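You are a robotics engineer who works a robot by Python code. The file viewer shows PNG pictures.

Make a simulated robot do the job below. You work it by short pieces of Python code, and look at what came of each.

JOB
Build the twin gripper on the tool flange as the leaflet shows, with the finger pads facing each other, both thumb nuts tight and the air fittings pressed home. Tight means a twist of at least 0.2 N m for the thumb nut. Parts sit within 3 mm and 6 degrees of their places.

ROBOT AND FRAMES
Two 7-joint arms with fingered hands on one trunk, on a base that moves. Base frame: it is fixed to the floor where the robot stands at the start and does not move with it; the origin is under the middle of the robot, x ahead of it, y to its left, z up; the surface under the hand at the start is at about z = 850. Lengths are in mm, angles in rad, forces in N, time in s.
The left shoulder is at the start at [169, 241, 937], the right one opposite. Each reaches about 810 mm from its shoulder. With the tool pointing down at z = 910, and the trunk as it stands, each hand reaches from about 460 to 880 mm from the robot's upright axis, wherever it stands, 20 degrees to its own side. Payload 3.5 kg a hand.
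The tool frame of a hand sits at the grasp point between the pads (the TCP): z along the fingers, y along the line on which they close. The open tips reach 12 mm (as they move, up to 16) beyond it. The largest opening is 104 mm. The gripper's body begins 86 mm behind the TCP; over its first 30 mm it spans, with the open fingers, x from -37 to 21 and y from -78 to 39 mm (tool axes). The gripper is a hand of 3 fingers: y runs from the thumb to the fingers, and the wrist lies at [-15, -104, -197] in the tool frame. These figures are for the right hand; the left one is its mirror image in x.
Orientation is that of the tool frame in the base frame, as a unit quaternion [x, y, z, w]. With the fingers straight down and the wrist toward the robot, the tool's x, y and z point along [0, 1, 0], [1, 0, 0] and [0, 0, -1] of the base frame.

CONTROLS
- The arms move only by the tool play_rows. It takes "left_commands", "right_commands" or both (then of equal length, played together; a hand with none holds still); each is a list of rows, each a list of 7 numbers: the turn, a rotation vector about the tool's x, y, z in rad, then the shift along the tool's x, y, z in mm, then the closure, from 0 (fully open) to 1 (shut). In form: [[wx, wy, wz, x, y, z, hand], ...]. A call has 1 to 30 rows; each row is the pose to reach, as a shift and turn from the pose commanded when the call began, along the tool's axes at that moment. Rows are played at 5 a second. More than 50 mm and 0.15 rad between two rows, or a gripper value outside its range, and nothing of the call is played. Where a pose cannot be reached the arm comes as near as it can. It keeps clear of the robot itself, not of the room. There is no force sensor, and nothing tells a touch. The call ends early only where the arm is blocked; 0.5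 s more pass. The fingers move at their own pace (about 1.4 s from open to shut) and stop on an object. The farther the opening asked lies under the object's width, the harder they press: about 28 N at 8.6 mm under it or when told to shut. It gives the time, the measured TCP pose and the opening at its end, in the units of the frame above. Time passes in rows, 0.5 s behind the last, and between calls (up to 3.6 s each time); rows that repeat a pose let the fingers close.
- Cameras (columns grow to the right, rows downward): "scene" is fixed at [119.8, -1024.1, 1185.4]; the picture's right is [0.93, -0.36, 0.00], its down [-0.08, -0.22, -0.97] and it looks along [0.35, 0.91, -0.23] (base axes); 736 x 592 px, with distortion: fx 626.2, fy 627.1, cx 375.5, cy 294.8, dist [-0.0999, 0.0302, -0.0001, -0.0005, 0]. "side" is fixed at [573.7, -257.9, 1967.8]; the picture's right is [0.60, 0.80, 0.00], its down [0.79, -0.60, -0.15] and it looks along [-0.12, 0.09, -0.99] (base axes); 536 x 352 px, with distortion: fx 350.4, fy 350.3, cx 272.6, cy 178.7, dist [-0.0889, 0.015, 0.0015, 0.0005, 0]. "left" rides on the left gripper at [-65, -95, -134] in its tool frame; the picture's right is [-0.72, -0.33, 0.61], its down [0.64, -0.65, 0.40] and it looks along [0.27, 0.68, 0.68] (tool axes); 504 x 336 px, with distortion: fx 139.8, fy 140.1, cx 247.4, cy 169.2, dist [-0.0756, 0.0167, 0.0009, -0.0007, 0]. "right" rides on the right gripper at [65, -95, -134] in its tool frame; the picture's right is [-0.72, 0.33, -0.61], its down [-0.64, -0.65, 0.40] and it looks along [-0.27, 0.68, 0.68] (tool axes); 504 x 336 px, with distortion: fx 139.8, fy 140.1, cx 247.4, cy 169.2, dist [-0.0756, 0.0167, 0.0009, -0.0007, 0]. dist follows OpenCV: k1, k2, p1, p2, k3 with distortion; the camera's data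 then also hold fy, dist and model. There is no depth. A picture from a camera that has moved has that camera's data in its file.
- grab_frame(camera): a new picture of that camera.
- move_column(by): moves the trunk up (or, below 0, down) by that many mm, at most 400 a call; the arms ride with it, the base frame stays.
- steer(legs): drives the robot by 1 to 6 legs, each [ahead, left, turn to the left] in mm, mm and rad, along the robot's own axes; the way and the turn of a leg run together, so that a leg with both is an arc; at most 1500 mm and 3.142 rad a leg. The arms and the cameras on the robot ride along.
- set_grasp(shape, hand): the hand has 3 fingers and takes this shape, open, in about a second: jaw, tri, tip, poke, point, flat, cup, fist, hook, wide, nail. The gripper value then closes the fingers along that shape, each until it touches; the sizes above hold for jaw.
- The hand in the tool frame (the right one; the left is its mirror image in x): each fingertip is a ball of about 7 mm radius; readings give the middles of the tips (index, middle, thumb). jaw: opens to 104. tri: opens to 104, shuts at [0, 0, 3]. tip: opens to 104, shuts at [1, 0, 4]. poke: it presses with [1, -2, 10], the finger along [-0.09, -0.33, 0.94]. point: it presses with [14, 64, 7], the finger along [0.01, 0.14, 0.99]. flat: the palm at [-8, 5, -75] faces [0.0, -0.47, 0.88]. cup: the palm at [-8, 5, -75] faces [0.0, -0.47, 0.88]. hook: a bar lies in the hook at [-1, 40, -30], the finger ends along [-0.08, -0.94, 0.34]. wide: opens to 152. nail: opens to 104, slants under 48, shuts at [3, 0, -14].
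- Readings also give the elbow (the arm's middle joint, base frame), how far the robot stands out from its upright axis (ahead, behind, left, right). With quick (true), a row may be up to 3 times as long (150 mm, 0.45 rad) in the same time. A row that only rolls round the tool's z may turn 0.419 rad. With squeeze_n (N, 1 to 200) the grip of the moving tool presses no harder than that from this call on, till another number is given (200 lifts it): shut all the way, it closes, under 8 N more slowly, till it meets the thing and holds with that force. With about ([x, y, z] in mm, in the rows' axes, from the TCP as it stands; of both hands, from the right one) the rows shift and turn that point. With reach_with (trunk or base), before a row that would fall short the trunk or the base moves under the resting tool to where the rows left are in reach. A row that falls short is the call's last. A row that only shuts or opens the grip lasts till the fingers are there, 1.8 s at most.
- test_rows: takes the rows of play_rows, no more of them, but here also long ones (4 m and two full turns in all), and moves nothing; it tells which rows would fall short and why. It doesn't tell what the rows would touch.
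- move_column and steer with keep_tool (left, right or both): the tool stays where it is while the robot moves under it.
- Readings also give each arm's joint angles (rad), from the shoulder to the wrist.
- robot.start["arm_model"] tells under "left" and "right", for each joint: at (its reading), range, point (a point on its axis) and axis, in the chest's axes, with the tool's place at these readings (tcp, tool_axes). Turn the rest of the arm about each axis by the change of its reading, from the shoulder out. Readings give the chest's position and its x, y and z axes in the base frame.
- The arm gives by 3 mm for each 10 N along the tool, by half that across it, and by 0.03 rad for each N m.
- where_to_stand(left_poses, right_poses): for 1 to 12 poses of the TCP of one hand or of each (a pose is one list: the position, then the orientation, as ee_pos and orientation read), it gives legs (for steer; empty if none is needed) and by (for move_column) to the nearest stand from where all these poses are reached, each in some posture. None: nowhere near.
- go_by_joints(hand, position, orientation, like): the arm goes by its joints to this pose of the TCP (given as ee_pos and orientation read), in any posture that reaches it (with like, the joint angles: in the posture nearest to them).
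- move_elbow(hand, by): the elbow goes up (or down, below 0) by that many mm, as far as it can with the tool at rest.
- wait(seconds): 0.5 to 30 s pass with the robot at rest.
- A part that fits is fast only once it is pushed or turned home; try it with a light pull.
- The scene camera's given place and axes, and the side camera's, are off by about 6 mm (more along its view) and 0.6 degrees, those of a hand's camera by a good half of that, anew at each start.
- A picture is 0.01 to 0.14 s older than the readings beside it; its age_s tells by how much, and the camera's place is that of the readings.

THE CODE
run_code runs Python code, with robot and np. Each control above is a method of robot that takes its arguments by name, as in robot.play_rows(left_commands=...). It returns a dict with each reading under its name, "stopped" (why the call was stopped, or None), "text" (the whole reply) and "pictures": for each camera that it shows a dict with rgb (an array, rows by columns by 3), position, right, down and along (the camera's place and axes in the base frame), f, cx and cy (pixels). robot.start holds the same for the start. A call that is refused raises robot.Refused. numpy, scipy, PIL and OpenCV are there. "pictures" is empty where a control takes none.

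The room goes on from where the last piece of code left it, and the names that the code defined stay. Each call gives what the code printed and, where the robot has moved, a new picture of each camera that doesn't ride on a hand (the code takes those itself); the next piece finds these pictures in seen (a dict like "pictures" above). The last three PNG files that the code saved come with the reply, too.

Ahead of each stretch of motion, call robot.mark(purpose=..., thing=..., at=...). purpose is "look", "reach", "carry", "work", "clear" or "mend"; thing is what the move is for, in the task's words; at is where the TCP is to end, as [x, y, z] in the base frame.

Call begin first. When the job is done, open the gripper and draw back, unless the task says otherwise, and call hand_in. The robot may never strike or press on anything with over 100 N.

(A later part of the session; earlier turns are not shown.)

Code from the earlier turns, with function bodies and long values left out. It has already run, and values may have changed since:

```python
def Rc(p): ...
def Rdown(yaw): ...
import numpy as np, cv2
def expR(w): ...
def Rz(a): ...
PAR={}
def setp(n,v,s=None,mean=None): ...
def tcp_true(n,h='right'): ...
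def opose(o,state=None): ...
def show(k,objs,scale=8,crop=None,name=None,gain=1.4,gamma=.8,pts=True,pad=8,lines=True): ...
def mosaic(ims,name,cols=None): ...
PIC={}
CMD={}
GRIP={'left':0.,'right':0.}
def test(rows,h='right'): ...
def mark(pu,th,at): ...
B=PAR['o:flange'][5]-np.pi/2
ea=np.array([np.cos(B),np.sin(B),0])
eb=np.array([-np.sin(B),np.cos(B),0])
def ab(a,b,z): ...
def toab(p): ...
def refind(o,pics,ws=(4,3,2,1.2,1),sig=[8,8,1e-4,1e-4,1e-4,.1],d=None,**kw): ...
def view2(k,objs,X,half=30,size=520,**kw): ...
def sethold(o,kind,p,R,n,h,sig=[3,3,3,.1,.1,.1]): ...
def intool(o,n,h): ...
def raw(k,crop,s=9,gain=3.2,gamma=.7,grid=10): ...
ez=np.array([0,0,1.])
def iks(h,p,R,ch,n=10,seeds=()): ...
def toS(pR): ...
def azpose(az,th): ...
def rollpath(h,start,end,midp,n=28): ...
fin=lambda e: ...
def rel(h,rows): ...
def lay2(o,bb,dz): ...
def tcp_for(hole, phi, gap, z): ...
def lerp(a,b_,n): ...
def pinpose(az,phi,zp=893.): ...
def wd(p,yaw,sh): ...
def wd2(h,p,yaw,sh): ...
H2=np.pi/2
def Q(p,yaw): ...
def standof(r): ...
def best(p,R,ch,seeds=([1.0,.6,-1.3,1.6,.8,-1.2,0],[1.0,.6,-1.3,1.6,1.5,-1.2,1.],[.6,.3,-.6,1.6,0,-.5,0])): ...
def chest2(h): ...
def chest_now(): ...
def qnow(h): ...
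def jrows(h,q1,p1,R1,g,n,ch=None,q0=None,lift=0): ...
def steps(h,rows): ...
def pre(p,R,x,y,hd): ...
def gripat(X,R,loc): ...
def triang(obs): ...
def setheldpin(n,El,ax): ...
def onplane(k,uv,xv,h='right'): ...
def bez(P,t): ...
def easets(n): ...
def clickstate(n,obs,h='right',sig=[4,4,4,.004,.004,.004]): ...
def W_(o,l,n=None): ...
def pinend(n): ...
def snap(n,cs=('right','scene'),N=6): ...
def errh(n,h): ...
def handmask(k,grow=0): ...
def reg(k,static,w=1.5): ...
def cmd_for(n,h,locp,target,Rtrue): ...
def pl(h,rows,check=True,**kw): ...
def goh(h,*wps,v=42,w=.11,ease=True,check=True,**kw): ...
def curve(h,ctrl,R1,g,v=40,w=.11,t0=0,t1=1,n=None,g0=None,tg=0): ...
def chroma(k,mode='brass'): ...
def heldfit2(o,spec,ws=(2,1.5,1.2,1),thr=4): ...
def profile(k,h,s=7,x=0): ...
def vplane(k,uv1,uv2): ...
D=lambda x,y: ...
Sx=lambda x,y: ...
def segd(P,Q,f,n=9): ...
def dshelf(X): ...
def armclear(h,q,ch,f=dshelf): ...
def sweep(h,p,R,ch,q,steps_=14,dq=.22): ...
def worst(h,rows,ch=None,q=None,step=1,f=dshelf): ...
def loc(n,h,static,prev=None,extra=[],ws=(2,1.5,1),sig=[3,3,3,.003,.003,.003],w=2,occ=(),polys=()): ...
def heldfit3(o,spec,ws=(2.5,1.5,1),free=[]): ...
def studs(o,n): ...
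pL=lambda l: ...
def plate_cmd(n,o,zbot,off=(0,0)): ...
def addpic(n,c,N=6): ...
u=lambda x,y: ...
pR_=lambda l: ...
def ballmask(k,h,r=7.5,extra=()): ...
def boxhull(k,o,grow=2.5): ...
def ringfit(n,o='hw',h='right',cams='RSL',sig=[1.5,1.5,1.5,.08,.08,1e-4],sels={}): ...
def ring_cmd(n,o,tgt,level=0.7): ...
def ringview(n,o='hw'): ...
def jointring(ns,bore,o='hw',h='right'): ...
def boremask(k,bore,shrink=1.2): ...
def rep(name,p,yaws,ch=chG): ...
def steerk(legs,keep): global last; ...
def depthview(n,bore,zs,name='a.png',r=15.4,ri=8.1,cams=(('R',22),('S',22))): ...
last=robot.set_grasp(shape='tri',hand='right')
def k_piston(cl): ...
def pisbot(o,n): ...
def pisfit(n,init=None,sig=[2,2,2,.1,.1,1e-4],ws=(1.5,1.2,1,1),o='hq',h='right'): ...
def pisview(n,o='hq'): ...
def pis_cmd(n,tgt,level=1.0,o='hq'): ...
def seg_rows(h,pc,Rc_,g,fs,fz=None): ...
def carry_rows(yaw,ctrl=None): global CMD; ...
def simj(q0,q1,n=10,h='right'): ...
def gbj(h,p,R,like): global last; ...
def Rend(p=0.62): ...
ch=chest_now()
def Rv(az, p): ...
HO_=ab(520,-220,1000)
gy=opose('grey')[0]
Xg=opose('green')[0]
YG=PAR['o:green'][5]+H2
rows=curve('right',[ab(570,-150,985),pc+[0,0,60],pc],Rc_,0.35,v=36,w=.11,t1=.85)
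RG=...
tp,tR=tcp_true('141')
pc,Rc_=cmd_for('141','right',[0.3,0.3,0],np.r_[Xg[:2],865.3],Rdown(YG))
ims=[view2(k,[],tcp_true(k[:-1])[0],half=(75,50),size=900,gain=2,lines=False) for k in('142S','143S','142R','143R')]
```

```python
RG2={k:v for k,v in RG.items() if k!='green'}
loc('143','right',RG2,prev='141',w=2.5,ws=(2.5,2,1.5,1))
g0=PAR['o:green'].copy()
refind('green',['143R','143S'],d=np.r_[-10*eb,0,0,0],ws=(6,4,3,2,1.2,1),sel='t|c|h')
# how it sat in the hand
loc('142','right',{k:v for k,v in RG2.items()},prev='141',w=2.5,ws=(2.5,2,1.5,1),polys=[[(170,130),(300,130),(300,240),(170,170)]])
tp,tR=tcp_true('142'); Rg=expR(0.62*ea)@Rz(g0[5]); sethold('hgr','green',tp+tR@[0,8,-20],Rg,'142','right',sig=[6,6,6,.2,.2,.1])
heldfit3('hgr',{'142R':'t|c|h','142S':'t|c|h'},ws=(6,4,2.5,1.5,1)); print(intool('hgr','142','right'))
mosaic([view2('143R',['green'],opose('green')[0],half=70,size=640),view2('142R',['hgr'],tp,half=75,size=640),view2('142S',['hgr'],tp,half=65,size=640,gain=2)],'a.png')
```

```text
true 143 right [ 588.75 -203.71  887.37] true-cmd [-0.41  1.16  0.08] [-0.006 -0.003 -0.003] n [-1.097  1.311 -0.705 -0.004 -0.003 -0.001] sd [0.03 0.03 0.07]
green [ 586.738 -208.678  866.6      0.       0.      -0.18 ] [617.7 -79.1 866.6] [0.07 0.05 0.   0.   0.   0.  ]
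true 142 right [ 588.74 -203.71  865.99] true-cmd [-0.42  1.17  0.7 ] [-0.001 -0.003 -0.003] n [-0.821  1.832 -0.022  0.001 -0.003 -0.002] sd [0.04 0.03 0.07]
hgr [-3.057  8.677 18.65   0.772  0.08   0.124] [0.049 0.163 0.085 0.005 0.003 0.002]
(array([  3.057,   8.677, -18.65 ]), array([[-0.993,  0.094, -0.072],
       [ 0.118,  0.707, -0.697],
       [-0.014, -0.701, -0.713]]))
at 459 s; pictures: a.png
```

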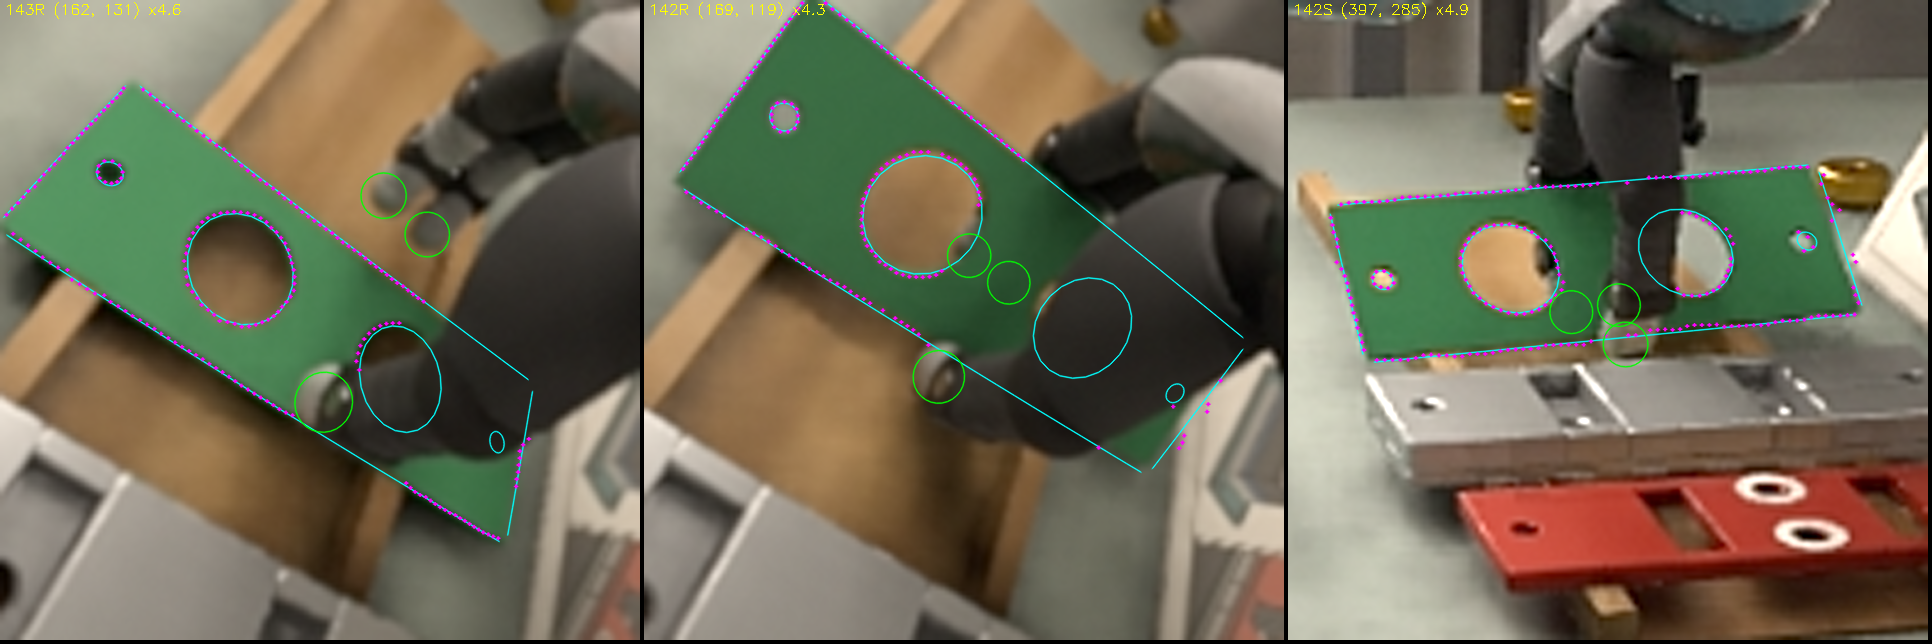

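```python
Xg=opose('green')[0]; YG=PAR['o:green'][5]
pc,Rc_=cmd_for('143','right',[0,-.6,0],np.r_[Xg[:2],893],Rdown(YG))
rows=curve('right',[CMD['right'][0]+[0,0,22],pc+[0,0,15],pc],Rc_,0.505,n=9)
print(steps('right',rows),test(rows))
mark('mend','gasket',pc)
pl('right',rows)
last=robot.set_grasp(shape='tip',hand='right'); GRIP['right']=0
snap('144',('right','scene'))
loc('144','right',RG,prev='143',w=2.5,ws=(2.5,2,1.5,1))
tp,tR=tcp_true('144'); print('gasket in tool',tR.T@(Xg-tp),last['right_fingertips'])
mosaic([view2('144S',['green'],Xg+[0,0,20],half=(75,60),size=900,gain=2,pts=False),show('144R',list(RG),3,crop=(20,60,330,336))],'a.png')
```

```text
(np.float64(3.6518421947079256), np.float64(0.188434864067613)) True
Traceback (most recent call last):
  File "code313", line 7, in <module>
    pl('right',rows)
    ~~^^^^^^^^^^^^^^
  File "code187", line 24, in pl
    r=play(rows,check=check,quiet=True,**kw) if h=='right' else play(None,left=rows,check=check,quiet=True,**kw); brief(last,h); return r
      ~~~~^^^^^^^^^^^^^^^^^^^^^^^^^^^^^^^^^^
  File "code21", line 32, in play
    last=robot.play_rows(**a,**kw)
Refused: row 2 steps farther than a row can; nothing moved
at 459 s; pictures: scene, side
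```

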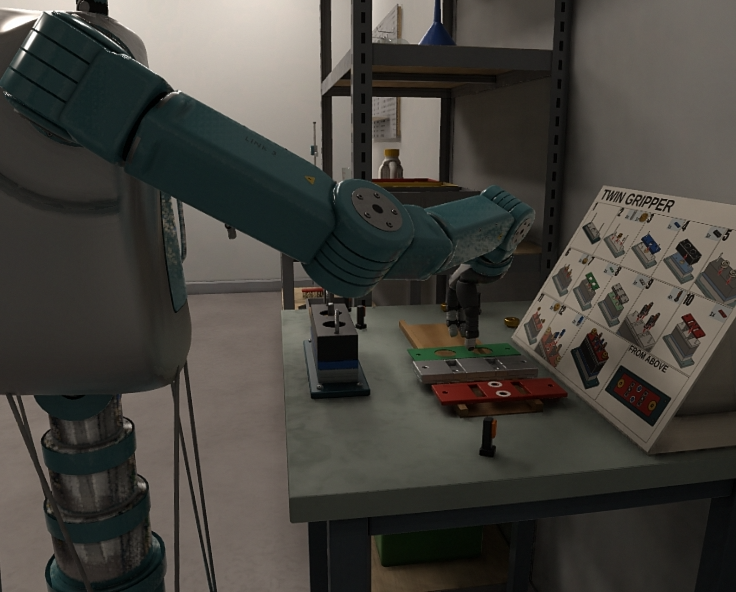

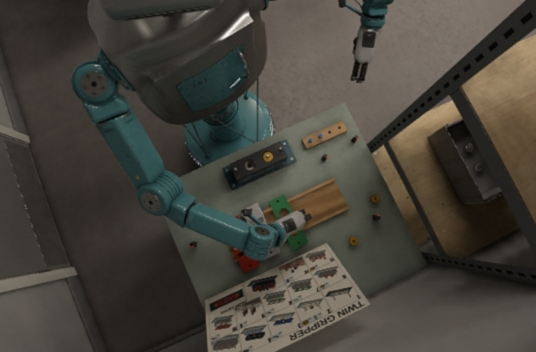

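```python
rows=curve('right',[CMD['right'][0]+[0,0,14],pc+[0,0,8],pc],Rc_,0.505,n=12)
print(steps('right',rows),test(rows))
mark('mend','gasket',pc)
pl('right',rows)
last=robot.set_grasp(shape='tip',hand='right'); GRIP['right']=0
snap('144',('right','scene'))
loc('144','right',RG,prev='143',w=2.5,ws=(2.5,2,1.5,1))
tp,tR=tcp_true('144'); print('gasket in tool',tR.T@(Xg-tp),last['right_fingertips'])
mosaic([view2('144S',['green'],Xg+[0,0,20],half=(75,60),size=900,gain=2,pts=False),show('144R',list(RG),3,crop=(20,60,330,336))],'a.png')
```

```text
(np.float64(1.6898234052340957), np.float64(0.13704353750371853)) True
t=461.8 stop=None pos=[ 587.4 -210.9  893. ] yaw=-0.179 tilt=[0.003 0.005] gap=50.8 tips=[[9.8, 33.0, 4.1], [-8.8, 31.9, 3.0], [-0.3, -32.9, 3.0]]
  q=[0.866, 0.134, -0.922, 1.485, 0.134, -1.508, 1.004] elbow=[294.3, -407.7, 1033.1] chest=[67.2, -137.8, 1242.6] base=[27.9, -136.2, -0.054]
  read-cmd=[-0.3 -0.9  0.1] rot=[ 0.002  0.002 -0.002]
  TEXT: right joints allow a turn about the tool's z of: [1.222, -1.92]
true 144 right [ 587.6  -210.    893.17] true-cmd [-0.14 -0.05  0.25] [ 0.004 -0.006  0.004] n [-0.121  0.008 -0.179  0.003 -0.008  0.002] sd [0.09 0.09 0.19]
gasket in tool [ 0.898 -1.35  26.563] [[1.0, 57.6, 3.7], [-8.3, -3.9, -43.0], [-0.4, -58.4, 1.4]]
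at 467 s; pictures: scene, side, a.png
```

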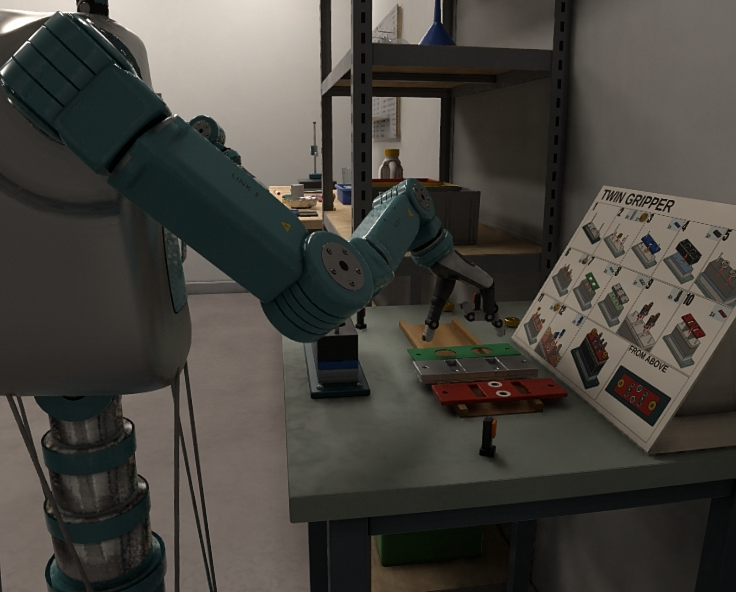

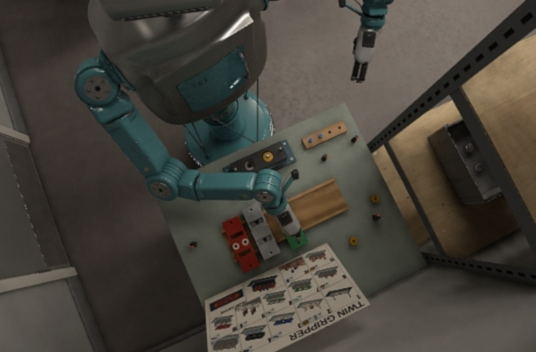

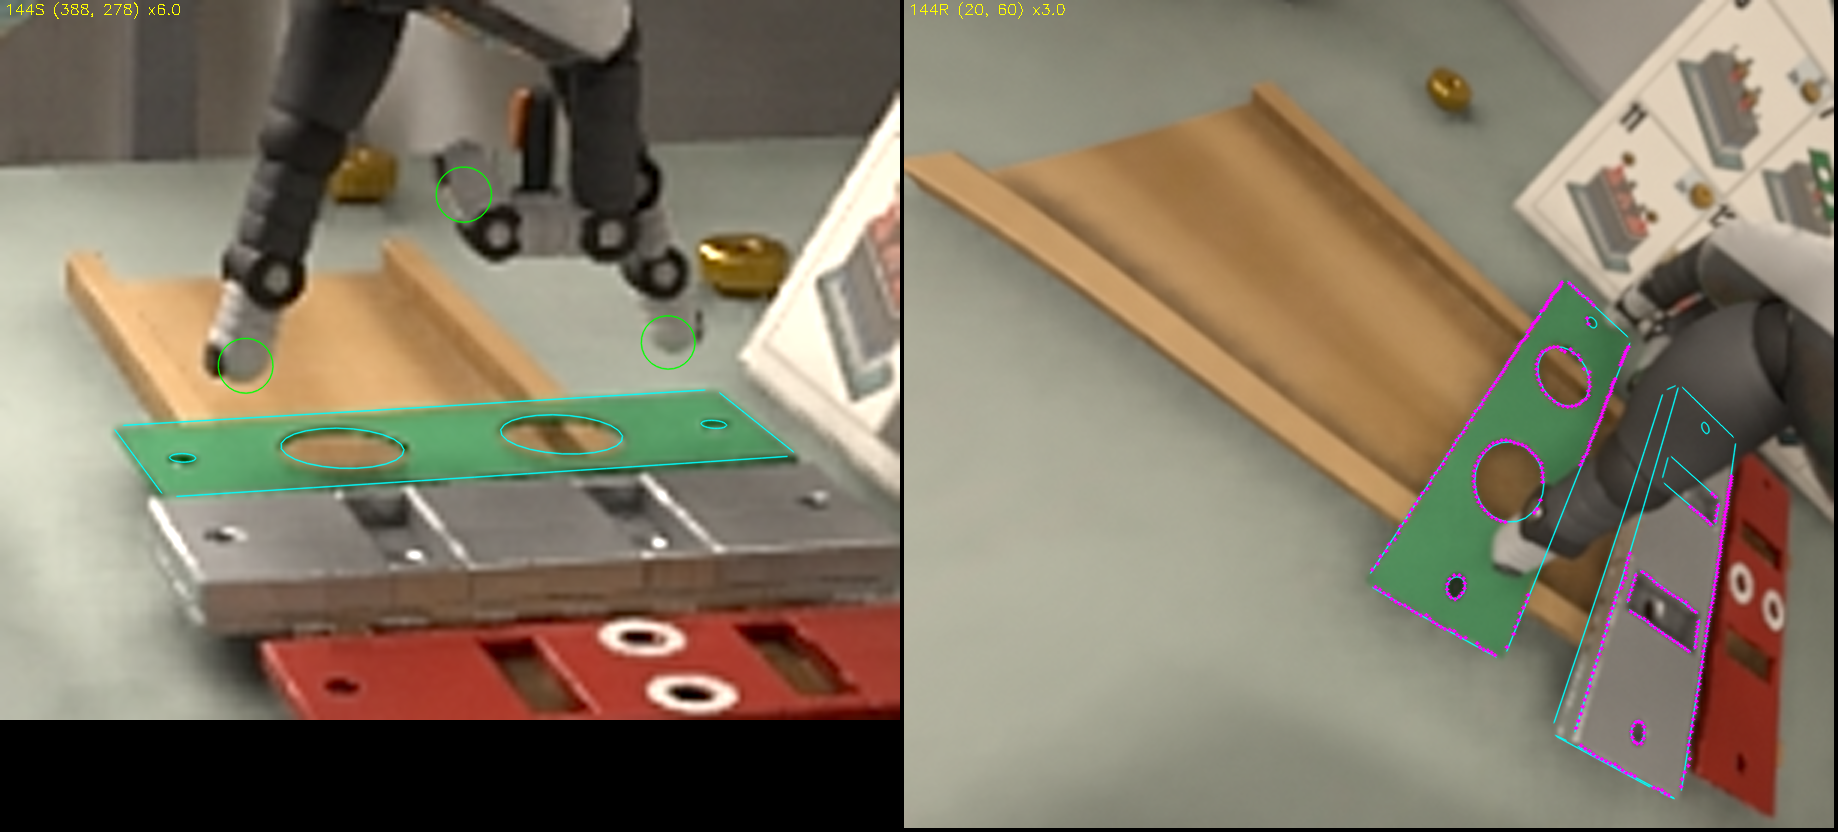

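```python
pc,Rc_=cmd_for('144','right',[0.3,-.8,0],np.r_[Xg[:2],866.3],Rdown(YG))
mark('mend','gasket',pc)
pl('right',seg_rows('right',pc,Rc_,.635,(.5,1,1,1,1,1,1),(.05,.1,.2,.35,.6,.85,1))+[(pc,Rc_,.635),(pc,Rc_,.78)],squeeze_n=2)
snap('145',('right','scene')); setp('n:145:right',PAR['n:144:right'],[2,2,2,.003,.003,.003])
ims=[view2(k,[],tcp_true(k[:-1])[0],half=(75,50),size=900,gain=2,lines=False) for k in('145S','145R')]; mosaic(ims,'a.png',2)
```

```text
t=470.7 stop=None pos=[ 587.5 -208.2  866.2] yaw=-0.183 tilt=[-0.007 -0.001] gap=23.8 tips=[[0.0, 18.2, 3.7], [-8.9, -4.1, -48.7], [0.3, -21.4, 3.2]]
  q=[0.852, 0.126, -0.956, 1.415, 0.122, -1.445, 1.031] elbow=[292.7, -403.5, 1033.0] chest=[67.1, -137.8, 1242.7] base=[27.9, -136.2, -0.054]
  read-cmd=[-0.1  0.9  0.1] rot=[0.004 0.001 0.001]
  TEXT: right joints allow a turn about the tool's z of: [1.222, -1.92]
at 471 s; pictures: scene, side, a.png
```

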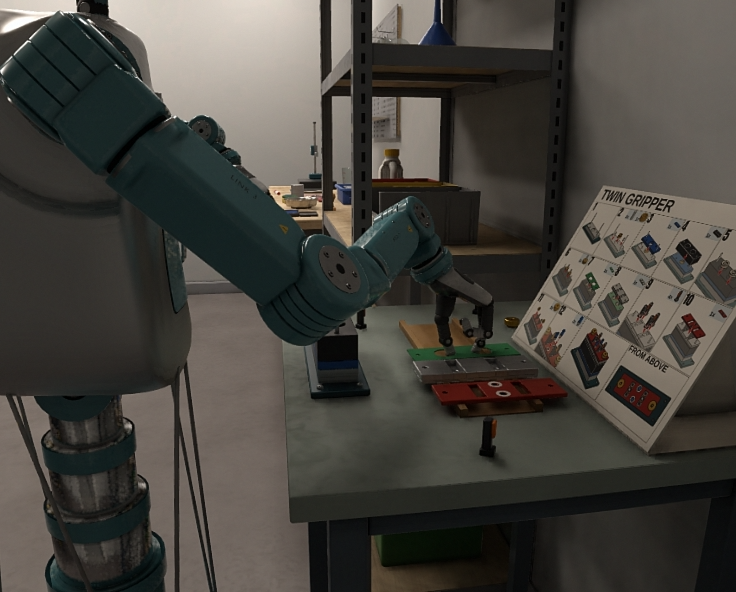

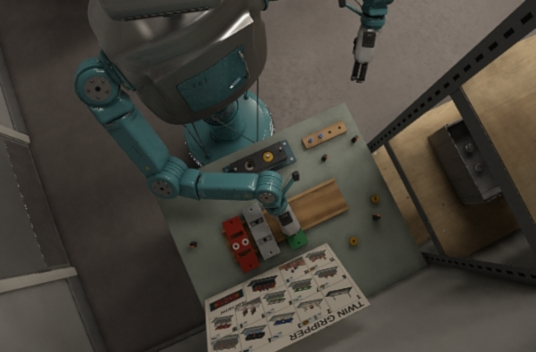

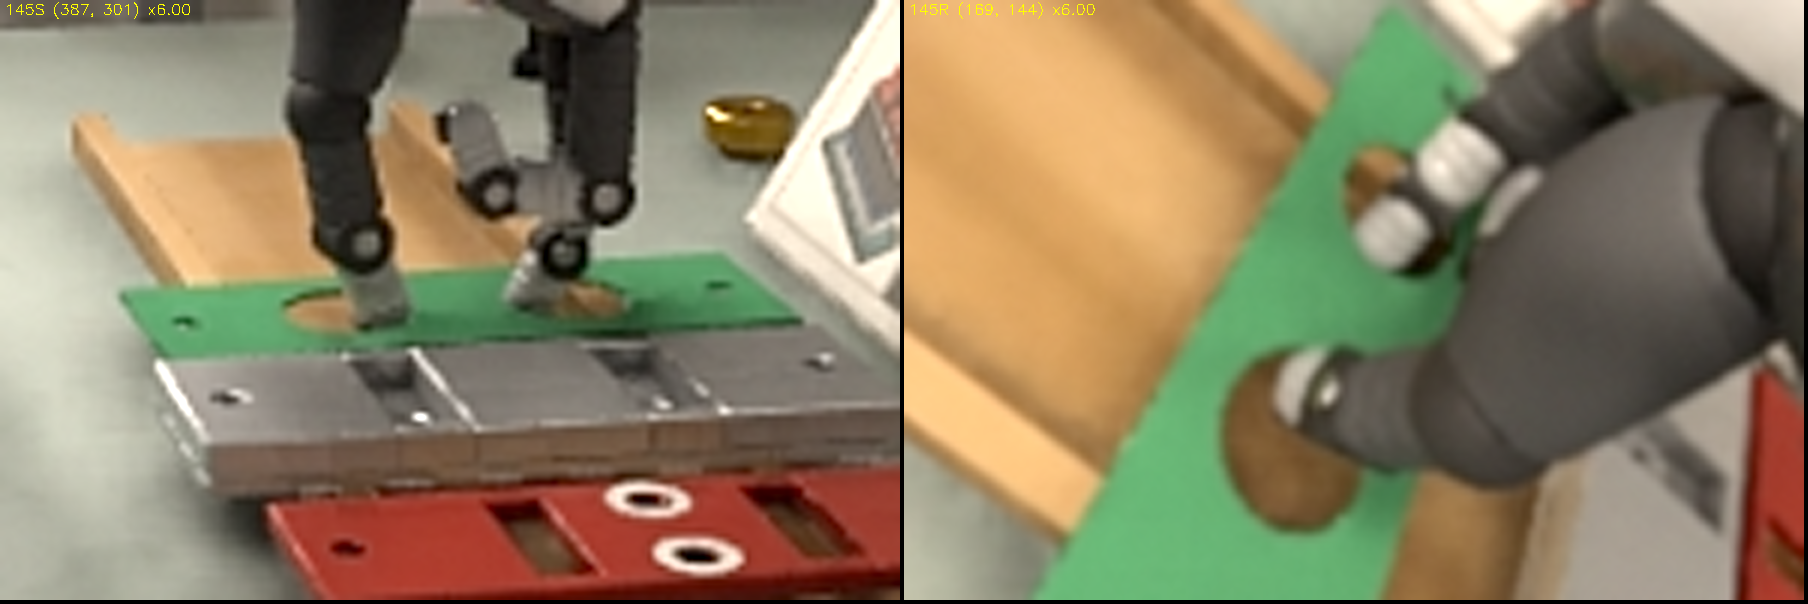

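```python
import inspect
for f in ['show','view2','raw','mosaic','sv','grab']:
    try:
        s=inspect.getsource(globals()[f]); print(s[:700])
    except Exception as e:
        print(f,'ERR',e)
snap('146',('right','scene','side','left'))
print([k for k in PIC if k.startswith('146')])
from PIL import Image
def up(k,box,s):
    im=Image.fromarray(np.clip(PIC[k]['rgb'],0,255).astype(np.uint8)); im=im.crop(box) if box else im; return im.resize((int(im.width*s),int(im.height*s)),Image.BICUBIC)
up('146R',None,3).save('a.png'); up('146S',None,2).save('b.png'); up('146D',None,3).save('c.png')
```

```text
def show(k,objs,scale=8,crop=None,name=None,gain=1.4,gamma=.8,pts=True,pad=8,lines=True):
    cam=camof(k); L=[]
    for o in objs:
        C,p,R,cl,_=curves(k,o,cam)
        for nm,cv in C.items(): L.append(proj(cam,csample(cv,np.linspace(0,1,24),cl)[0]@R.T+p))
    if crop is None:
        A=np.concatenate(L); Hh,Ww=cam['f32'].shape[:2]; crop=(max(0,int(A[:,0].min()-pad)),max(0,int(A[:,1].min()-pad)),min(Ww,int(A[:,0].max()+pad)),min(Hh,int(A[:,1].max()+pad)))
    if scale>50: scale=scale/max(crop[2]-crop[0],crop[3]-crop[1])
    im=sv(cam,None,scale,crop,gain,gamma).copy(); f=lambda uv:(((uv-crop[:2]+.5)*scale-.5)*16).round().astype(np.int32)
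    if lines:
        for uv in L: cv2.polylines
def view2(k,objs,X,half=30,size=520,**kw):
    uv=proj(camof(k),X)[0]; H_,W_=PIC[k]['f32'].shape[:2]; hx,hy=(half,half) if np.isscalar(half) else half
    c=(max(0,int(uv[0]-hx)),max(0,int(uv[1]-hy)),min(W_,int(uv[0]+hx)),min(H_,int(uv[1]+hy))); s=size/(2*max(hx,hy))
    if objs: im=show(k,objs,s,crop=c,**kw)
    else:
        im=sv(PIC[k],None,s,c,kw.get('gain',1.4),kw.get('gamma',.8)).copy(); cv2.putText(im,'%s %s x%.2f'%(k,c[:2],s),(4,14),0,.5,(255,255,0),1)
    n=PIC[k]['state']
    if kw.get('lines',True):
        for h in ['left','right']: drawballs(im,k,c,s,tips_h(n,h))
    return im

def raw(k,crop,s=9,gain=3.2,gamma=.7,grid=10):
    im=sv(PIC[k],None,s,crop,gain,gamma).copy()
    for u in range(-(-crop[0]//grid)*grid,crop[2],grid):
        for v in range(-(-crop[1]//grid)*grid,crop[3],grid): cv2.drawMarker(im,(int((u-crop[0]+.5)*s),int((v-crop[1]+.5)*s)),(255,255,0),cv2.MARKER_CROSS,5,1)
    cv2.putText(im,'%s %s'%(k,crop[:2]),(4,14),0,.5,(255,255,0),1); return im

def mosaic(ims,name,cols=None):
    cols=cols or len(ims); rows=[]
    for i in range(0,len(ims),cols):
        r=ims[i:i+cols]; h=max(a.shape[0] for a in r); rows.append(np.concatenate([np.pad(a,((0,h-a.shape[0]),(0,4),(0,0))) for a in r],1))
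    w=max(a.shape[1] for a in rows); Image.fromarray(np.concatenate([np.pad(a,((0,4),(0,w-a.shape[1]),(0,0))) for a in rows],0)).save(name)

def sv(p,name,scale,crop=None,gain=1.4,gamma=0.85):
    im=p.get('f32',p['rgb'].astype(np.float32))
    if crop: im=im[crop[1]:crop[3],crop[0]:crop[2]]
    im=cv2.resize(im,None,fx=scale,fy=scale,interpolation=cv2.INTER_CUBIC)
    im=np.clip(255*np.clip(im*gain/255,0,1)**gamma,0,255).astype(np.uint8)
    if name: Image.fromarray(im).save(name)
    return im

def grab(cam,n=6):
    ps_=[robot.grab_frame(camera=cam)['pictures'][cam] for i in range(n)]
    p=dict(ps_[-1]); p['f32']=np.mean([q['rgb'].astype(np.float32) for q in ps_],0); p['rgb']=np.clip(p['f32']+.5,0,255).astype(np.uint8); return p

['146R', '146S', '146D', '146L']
at 471 s; pictures: a.png, b.png, c.png
```

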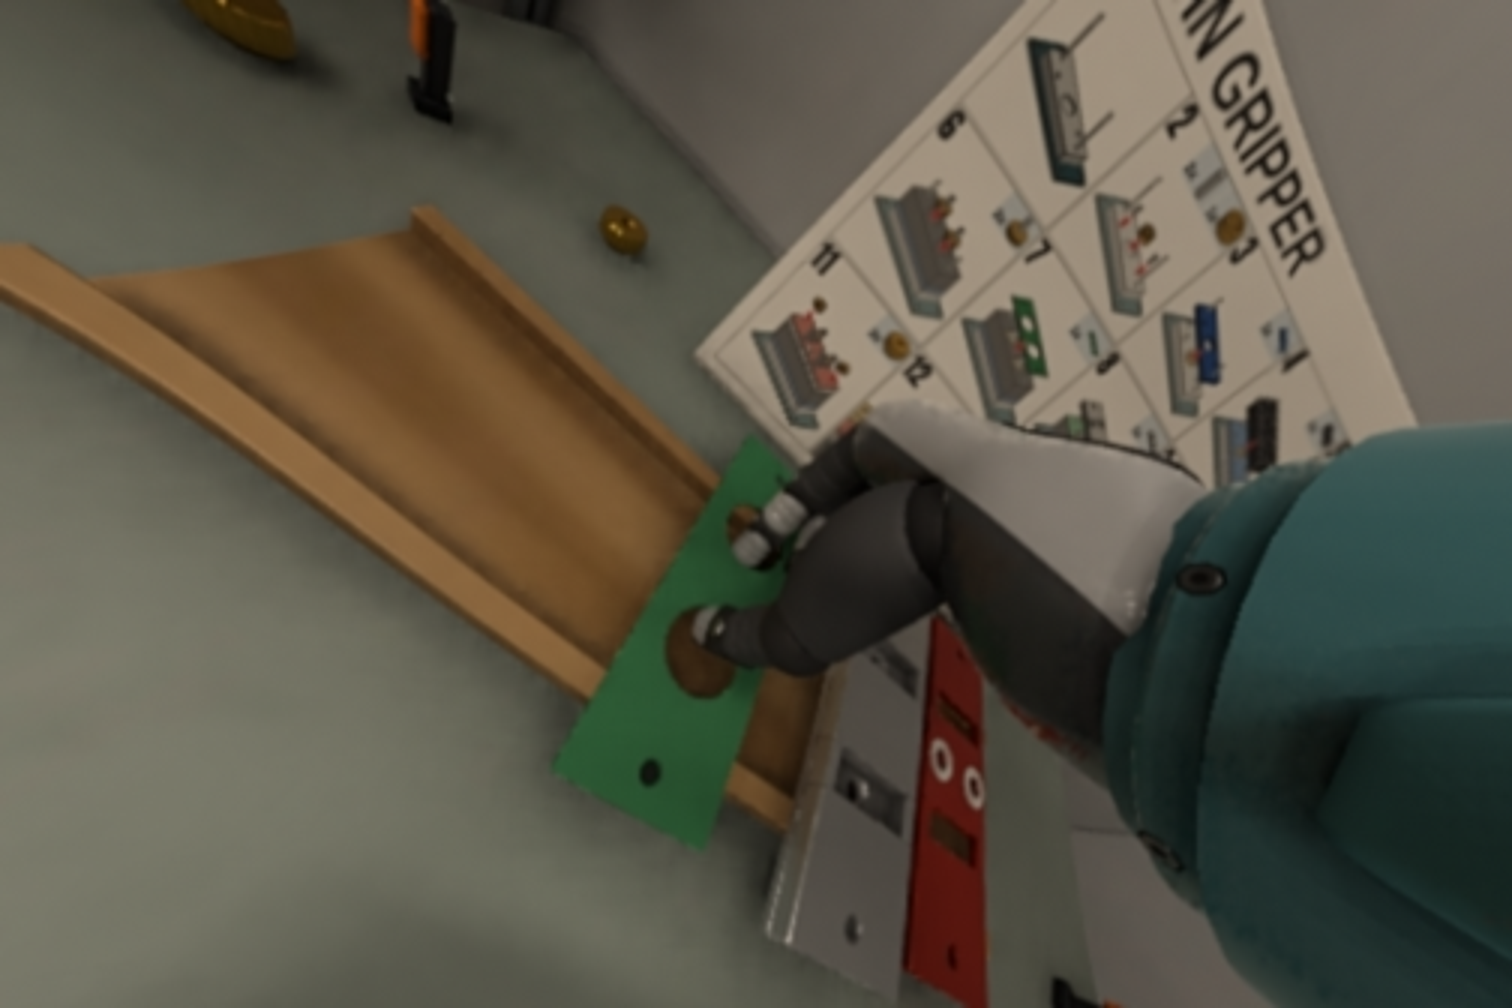

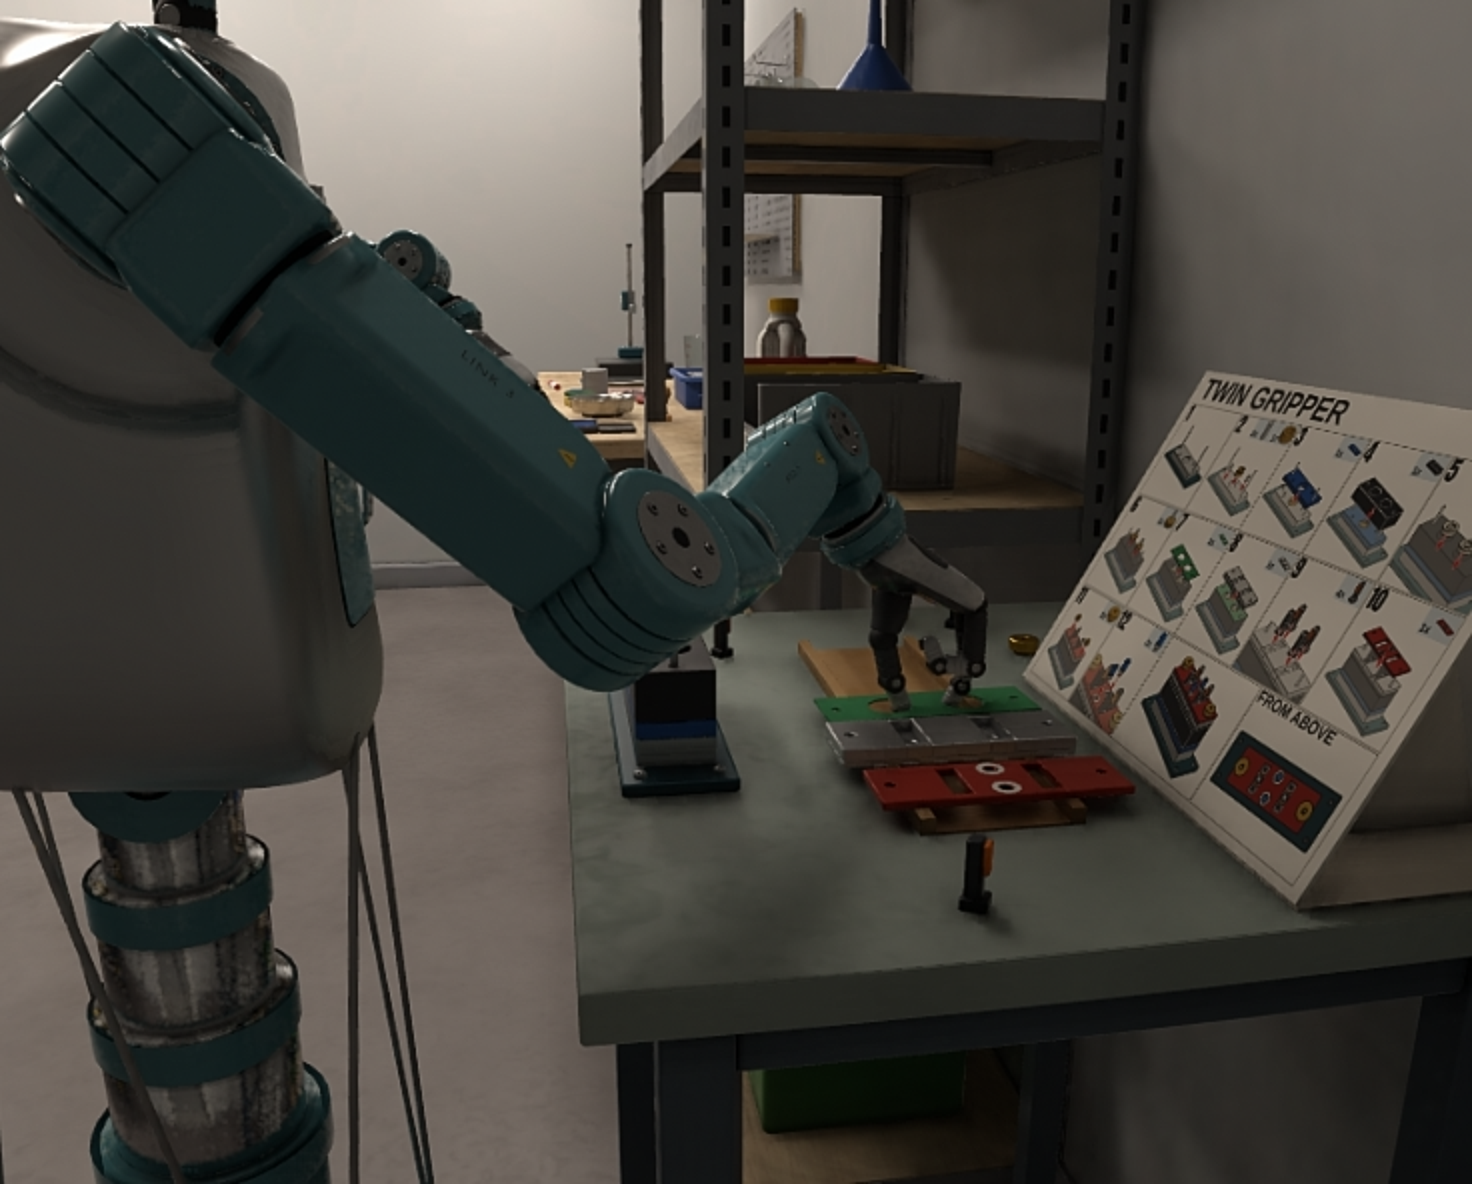

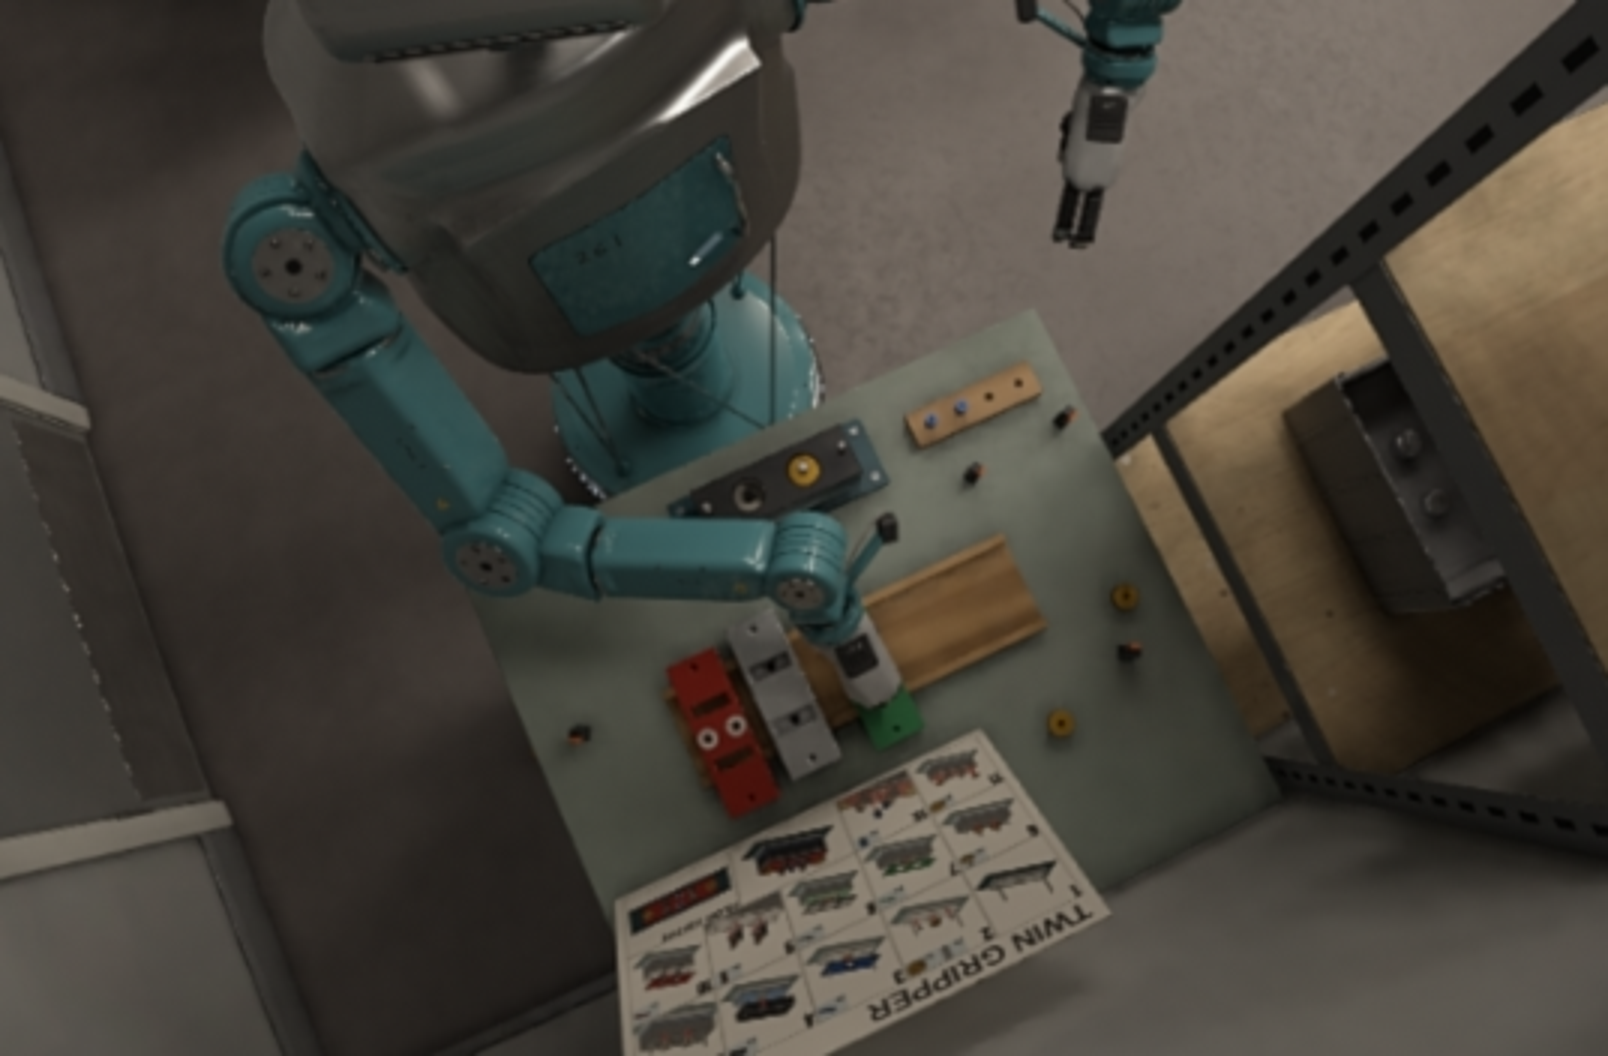

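```python
p,R=CMD['right']
mark('mend','green gasket (as a tong to fetch the fallen piston)',p+[0,0,40])
rows=[(p+[0,0,z],R,GRIP['right']) for z in (3,8,16,25,34,40)]
pl('right',rows,squeeze_n=2)
snap('147',('right','scene'))
mosaic([raw('147R',(150,110,350,320),4,2.0),raw('147S',(380,270,580,420),5,2.0)],'a.png')
```

```text
t=472.4 stop=None pos=[ 587.8 -209.6  906. ] yaw=-0.183 tilt=[-0.007 -0.001] gap=23.4 tips=[[0.0, 18.2, 3.7], [-9.8, -3.4, -50.8], [0.3, -21.4, 3.2]]
  q=[0.892, 0.127, -0.922, 1.494, 0.154, -1.552, 1.002] elbow=[299.1, -408.0, 1039.7] chest=[67.1, -137.9, 1242.7] base=[27.9, -136.2, -0.054]
  read-cmd=[ 0.2 -0.5 -0.1] rot=[0.004 0.001 0.001]
  TEXT: right joints allow a turn about the tool's z of: [1.222, -1.92]
at 472 s; pictures: scene, side, a.png
```

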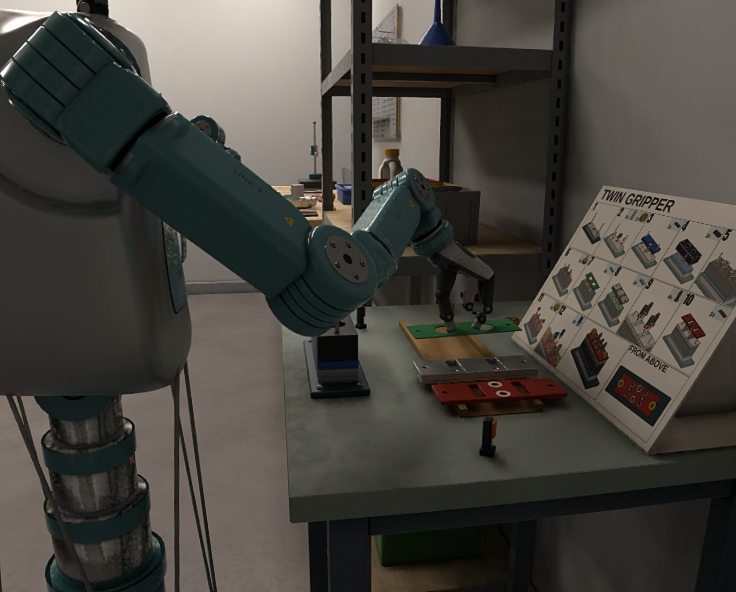

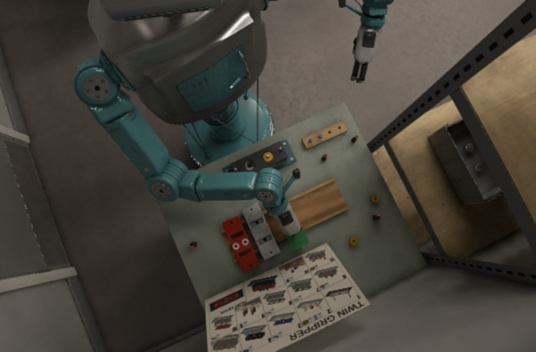

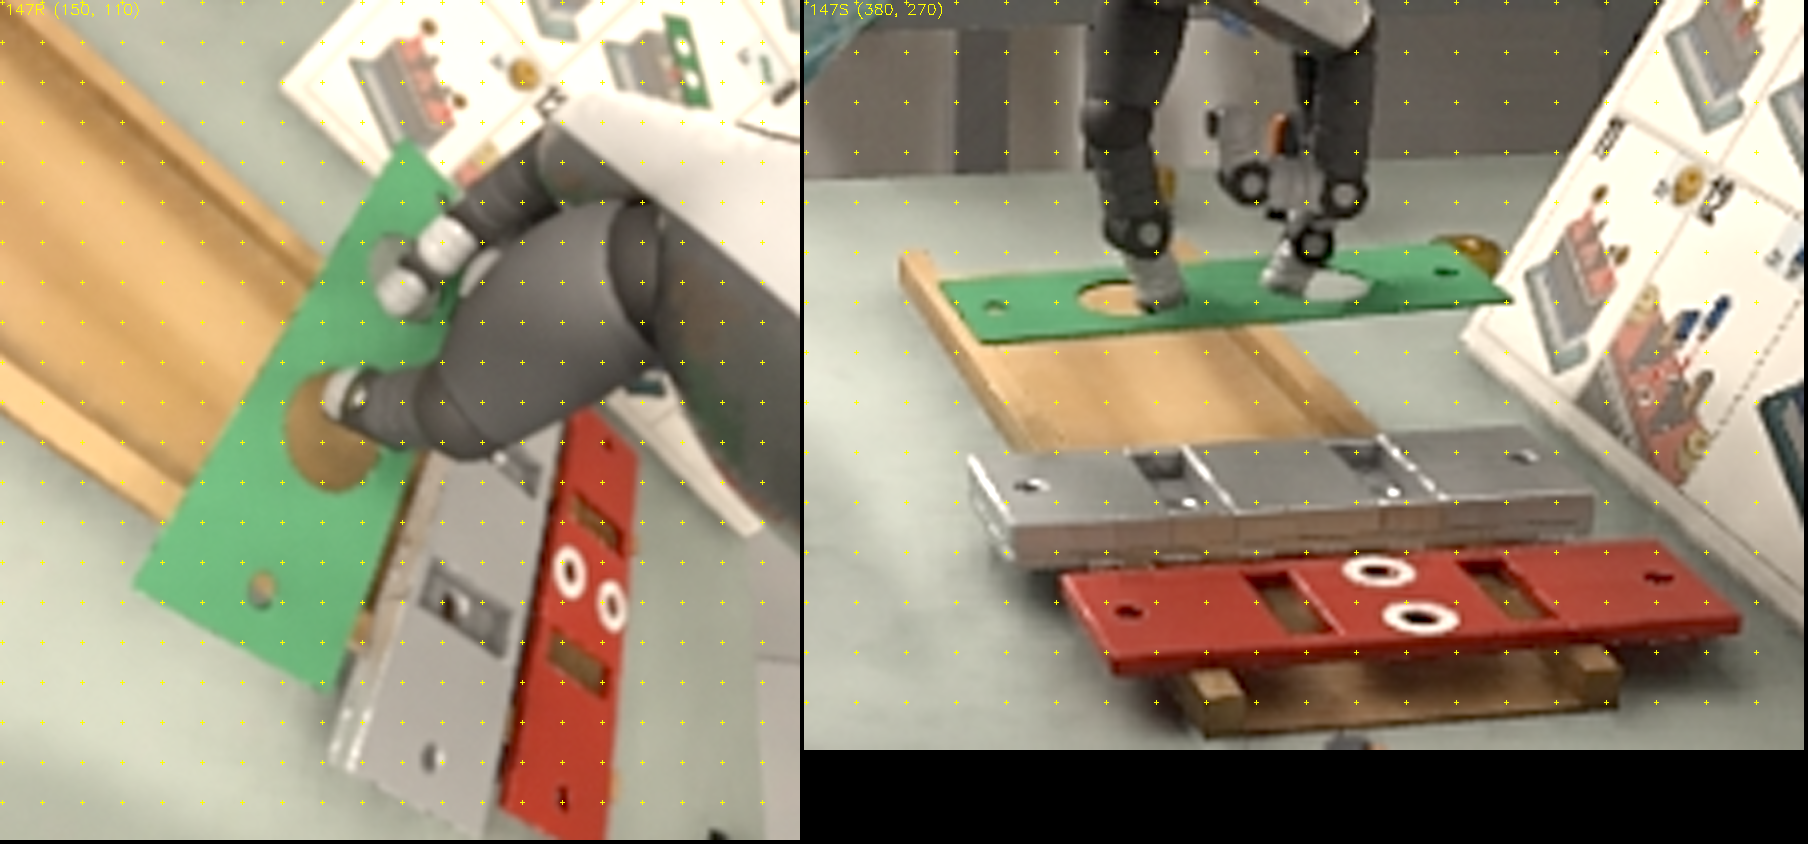

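```python
PAR['n:147:right'][:]=PAR['n:145:right'] if 'n:145:right' in PAR else 0
print(PAR['n:147:right'])
tp,tR=tcp_true('147','right')
pg,Rg=opose('green'); sethold('hgr','green',np.r_[pg[:2],pg[2]+40],Rg,'147','right',sig=[3,3,3,.1,.1,.1])
heldfit3('hgr',{'147R':'t','147S':'t\\+y|t-y|t-x|t\\+x|h'})
print(intool('hgr','147','right'))
mosaic([show('147R',['hgr'],700),show('147S',['hgr'],900)],'a.png')
H2=np.pi/2
ch=chest_now()
for pos in [(520,-110,1000),(520,-100,990),(540,-100,990),(500,-100,1000)]:
    r=iks('left',ab(*pos),Rv(-H2,0.1),ch,8,seeds=[[1.1,.3,-1.1,1.56,1.5,-1.1,2.36]])
    print(pos,[(x[0],x[1].tolist(),toab(x[2]).round().tolist(),round(armclear('left',x[1],ch))) for x in r[:5]])
```

```text
[-0.121  0.008 -0.179  0.003 -0.008  0.002]
hgr [ 0.373 -1.207 -1.09   0.019  0.029  1.573] [0.058 0.053 0.06  0.001 0.002 0.001]
(array([-0.373, -1.207,  1.09 ]), array([[ 0.002,  1.   , -0.029],
       [ 1.   , -0.002, -0.019],
       [-0.019, -0.028, -0.999]]))
(520, -110, 1000) [(np.float64(0.73), [1.58, 0.48, -1.84, 1.59, -0.93, 0.67, -1.04], [332.0, 279.0, 1209.0], 59), (np.float64(0.72), [1.25, 0.49, -1.36, 1.59, 1.79, -0.97, 2.28], [311.0, 278.0, 1132.0], 72), (np.float64(0.71), [1.21, 0.48, -1.3, 1.59, 1.75, -1.0, 2.29], [308.0, 275.0, 1122.0], 75), (np.float64(0.7), [1.12, 0.46, -1.18, 1.59, 1.67, -1.09, 2.31], [302.0, 267.0, 1103.0], 82), (np.float64(0.69), [1.08, 0.44, -1.11, 1.59, 1.62, -1.14, 2.31], [298.0, 262.0, 1092.0], 86)]
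(520, -100, 990) [(np.float64(0.93), [1.35, 0.52, -1.54, 1.58, -1.21, 0.85, -0.94], [314.0, 286.0, 1156.0], 66), (np.float64(0.91), [1.23, 0.51, -1.37, 1.58, -1.34, 0.96, -0.9], [306.0, 283.0, 1129.0], 73), (np.float64(0.74), [1.11, 0.48, -1.19, 1.58, 1.68, -1.08, 2.27], [298.0, 274.0, 1102.0], 82), (np.float64(0.73), [1.05, 0.45, -1.1, 1.58, 1.62, -1.14, 2.27], [292.0, 266.0, 1087.0], 88), (np.float64(0.73), [1.1, 0.47, -1.17, 1.58, 1.67, -1.09, 2.27], [296.0, 271.0, 1098.0], 83)]
(540, -100, 990) [(np.float64(0.88), [1.44, 0.47, -1.65, 1.48, -1.05, 0.81, -1.05], [328.0, 275.0, 1175.0], 57), (np.float64(0.88), [1.35, 0.48, -1.51, 1.48, -1.18, 0.9, -1.0], [322.0, 275.0, 1154.0], 60), (np.float64(0.86), [1.21, 0.46, -1.3, 1.48, -1.34, 1.02, -0.95], [312.0, 268.0, 1122.0], 69), (np.float64(0.84), [1.14, 0.44, -1.2, 1.48, -1.42, 1.09, -0.94], [307.0, 262.0, 1107.0], 75), (np.float64(0.8), [1.16, 0.44, -1.23, 1.48, 1.74, -1.07, 2.2], [309.0, 264.0, 1111.0], 73)]
(500, -100, 1000) [(np.float64(0.82), [1.29, 0.57, -1.45, 1.7, -1.32, 0.89, -0.83], [302.0, 297.0, 1145.0], 77), (np.float64(0.67), [1.21, 0.55, -1.33, 1.7, 1.74, -0.97, 2.33], [296.0, 293.0, 1125.0], 81), (np.float64(0.66), [0.95, 0.45, -0.97, 1.7, 1.52, -1.23, 2.35], [277.0, 265.0, 1067.0], 103), (np.float64(0.66), [0.89, 0.41, -0.88, 1.7, 1.46, -1.31, 2.34], [272.0, 254.0, 1053.0], 110), (np.float64(0.65), [1.05, 0.5, -1.11, 1.7, 1.61, -1.13, 2.35], [285.0, 279.0, 1089.0], 93)]
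at 472 s; pictures: a.png
```

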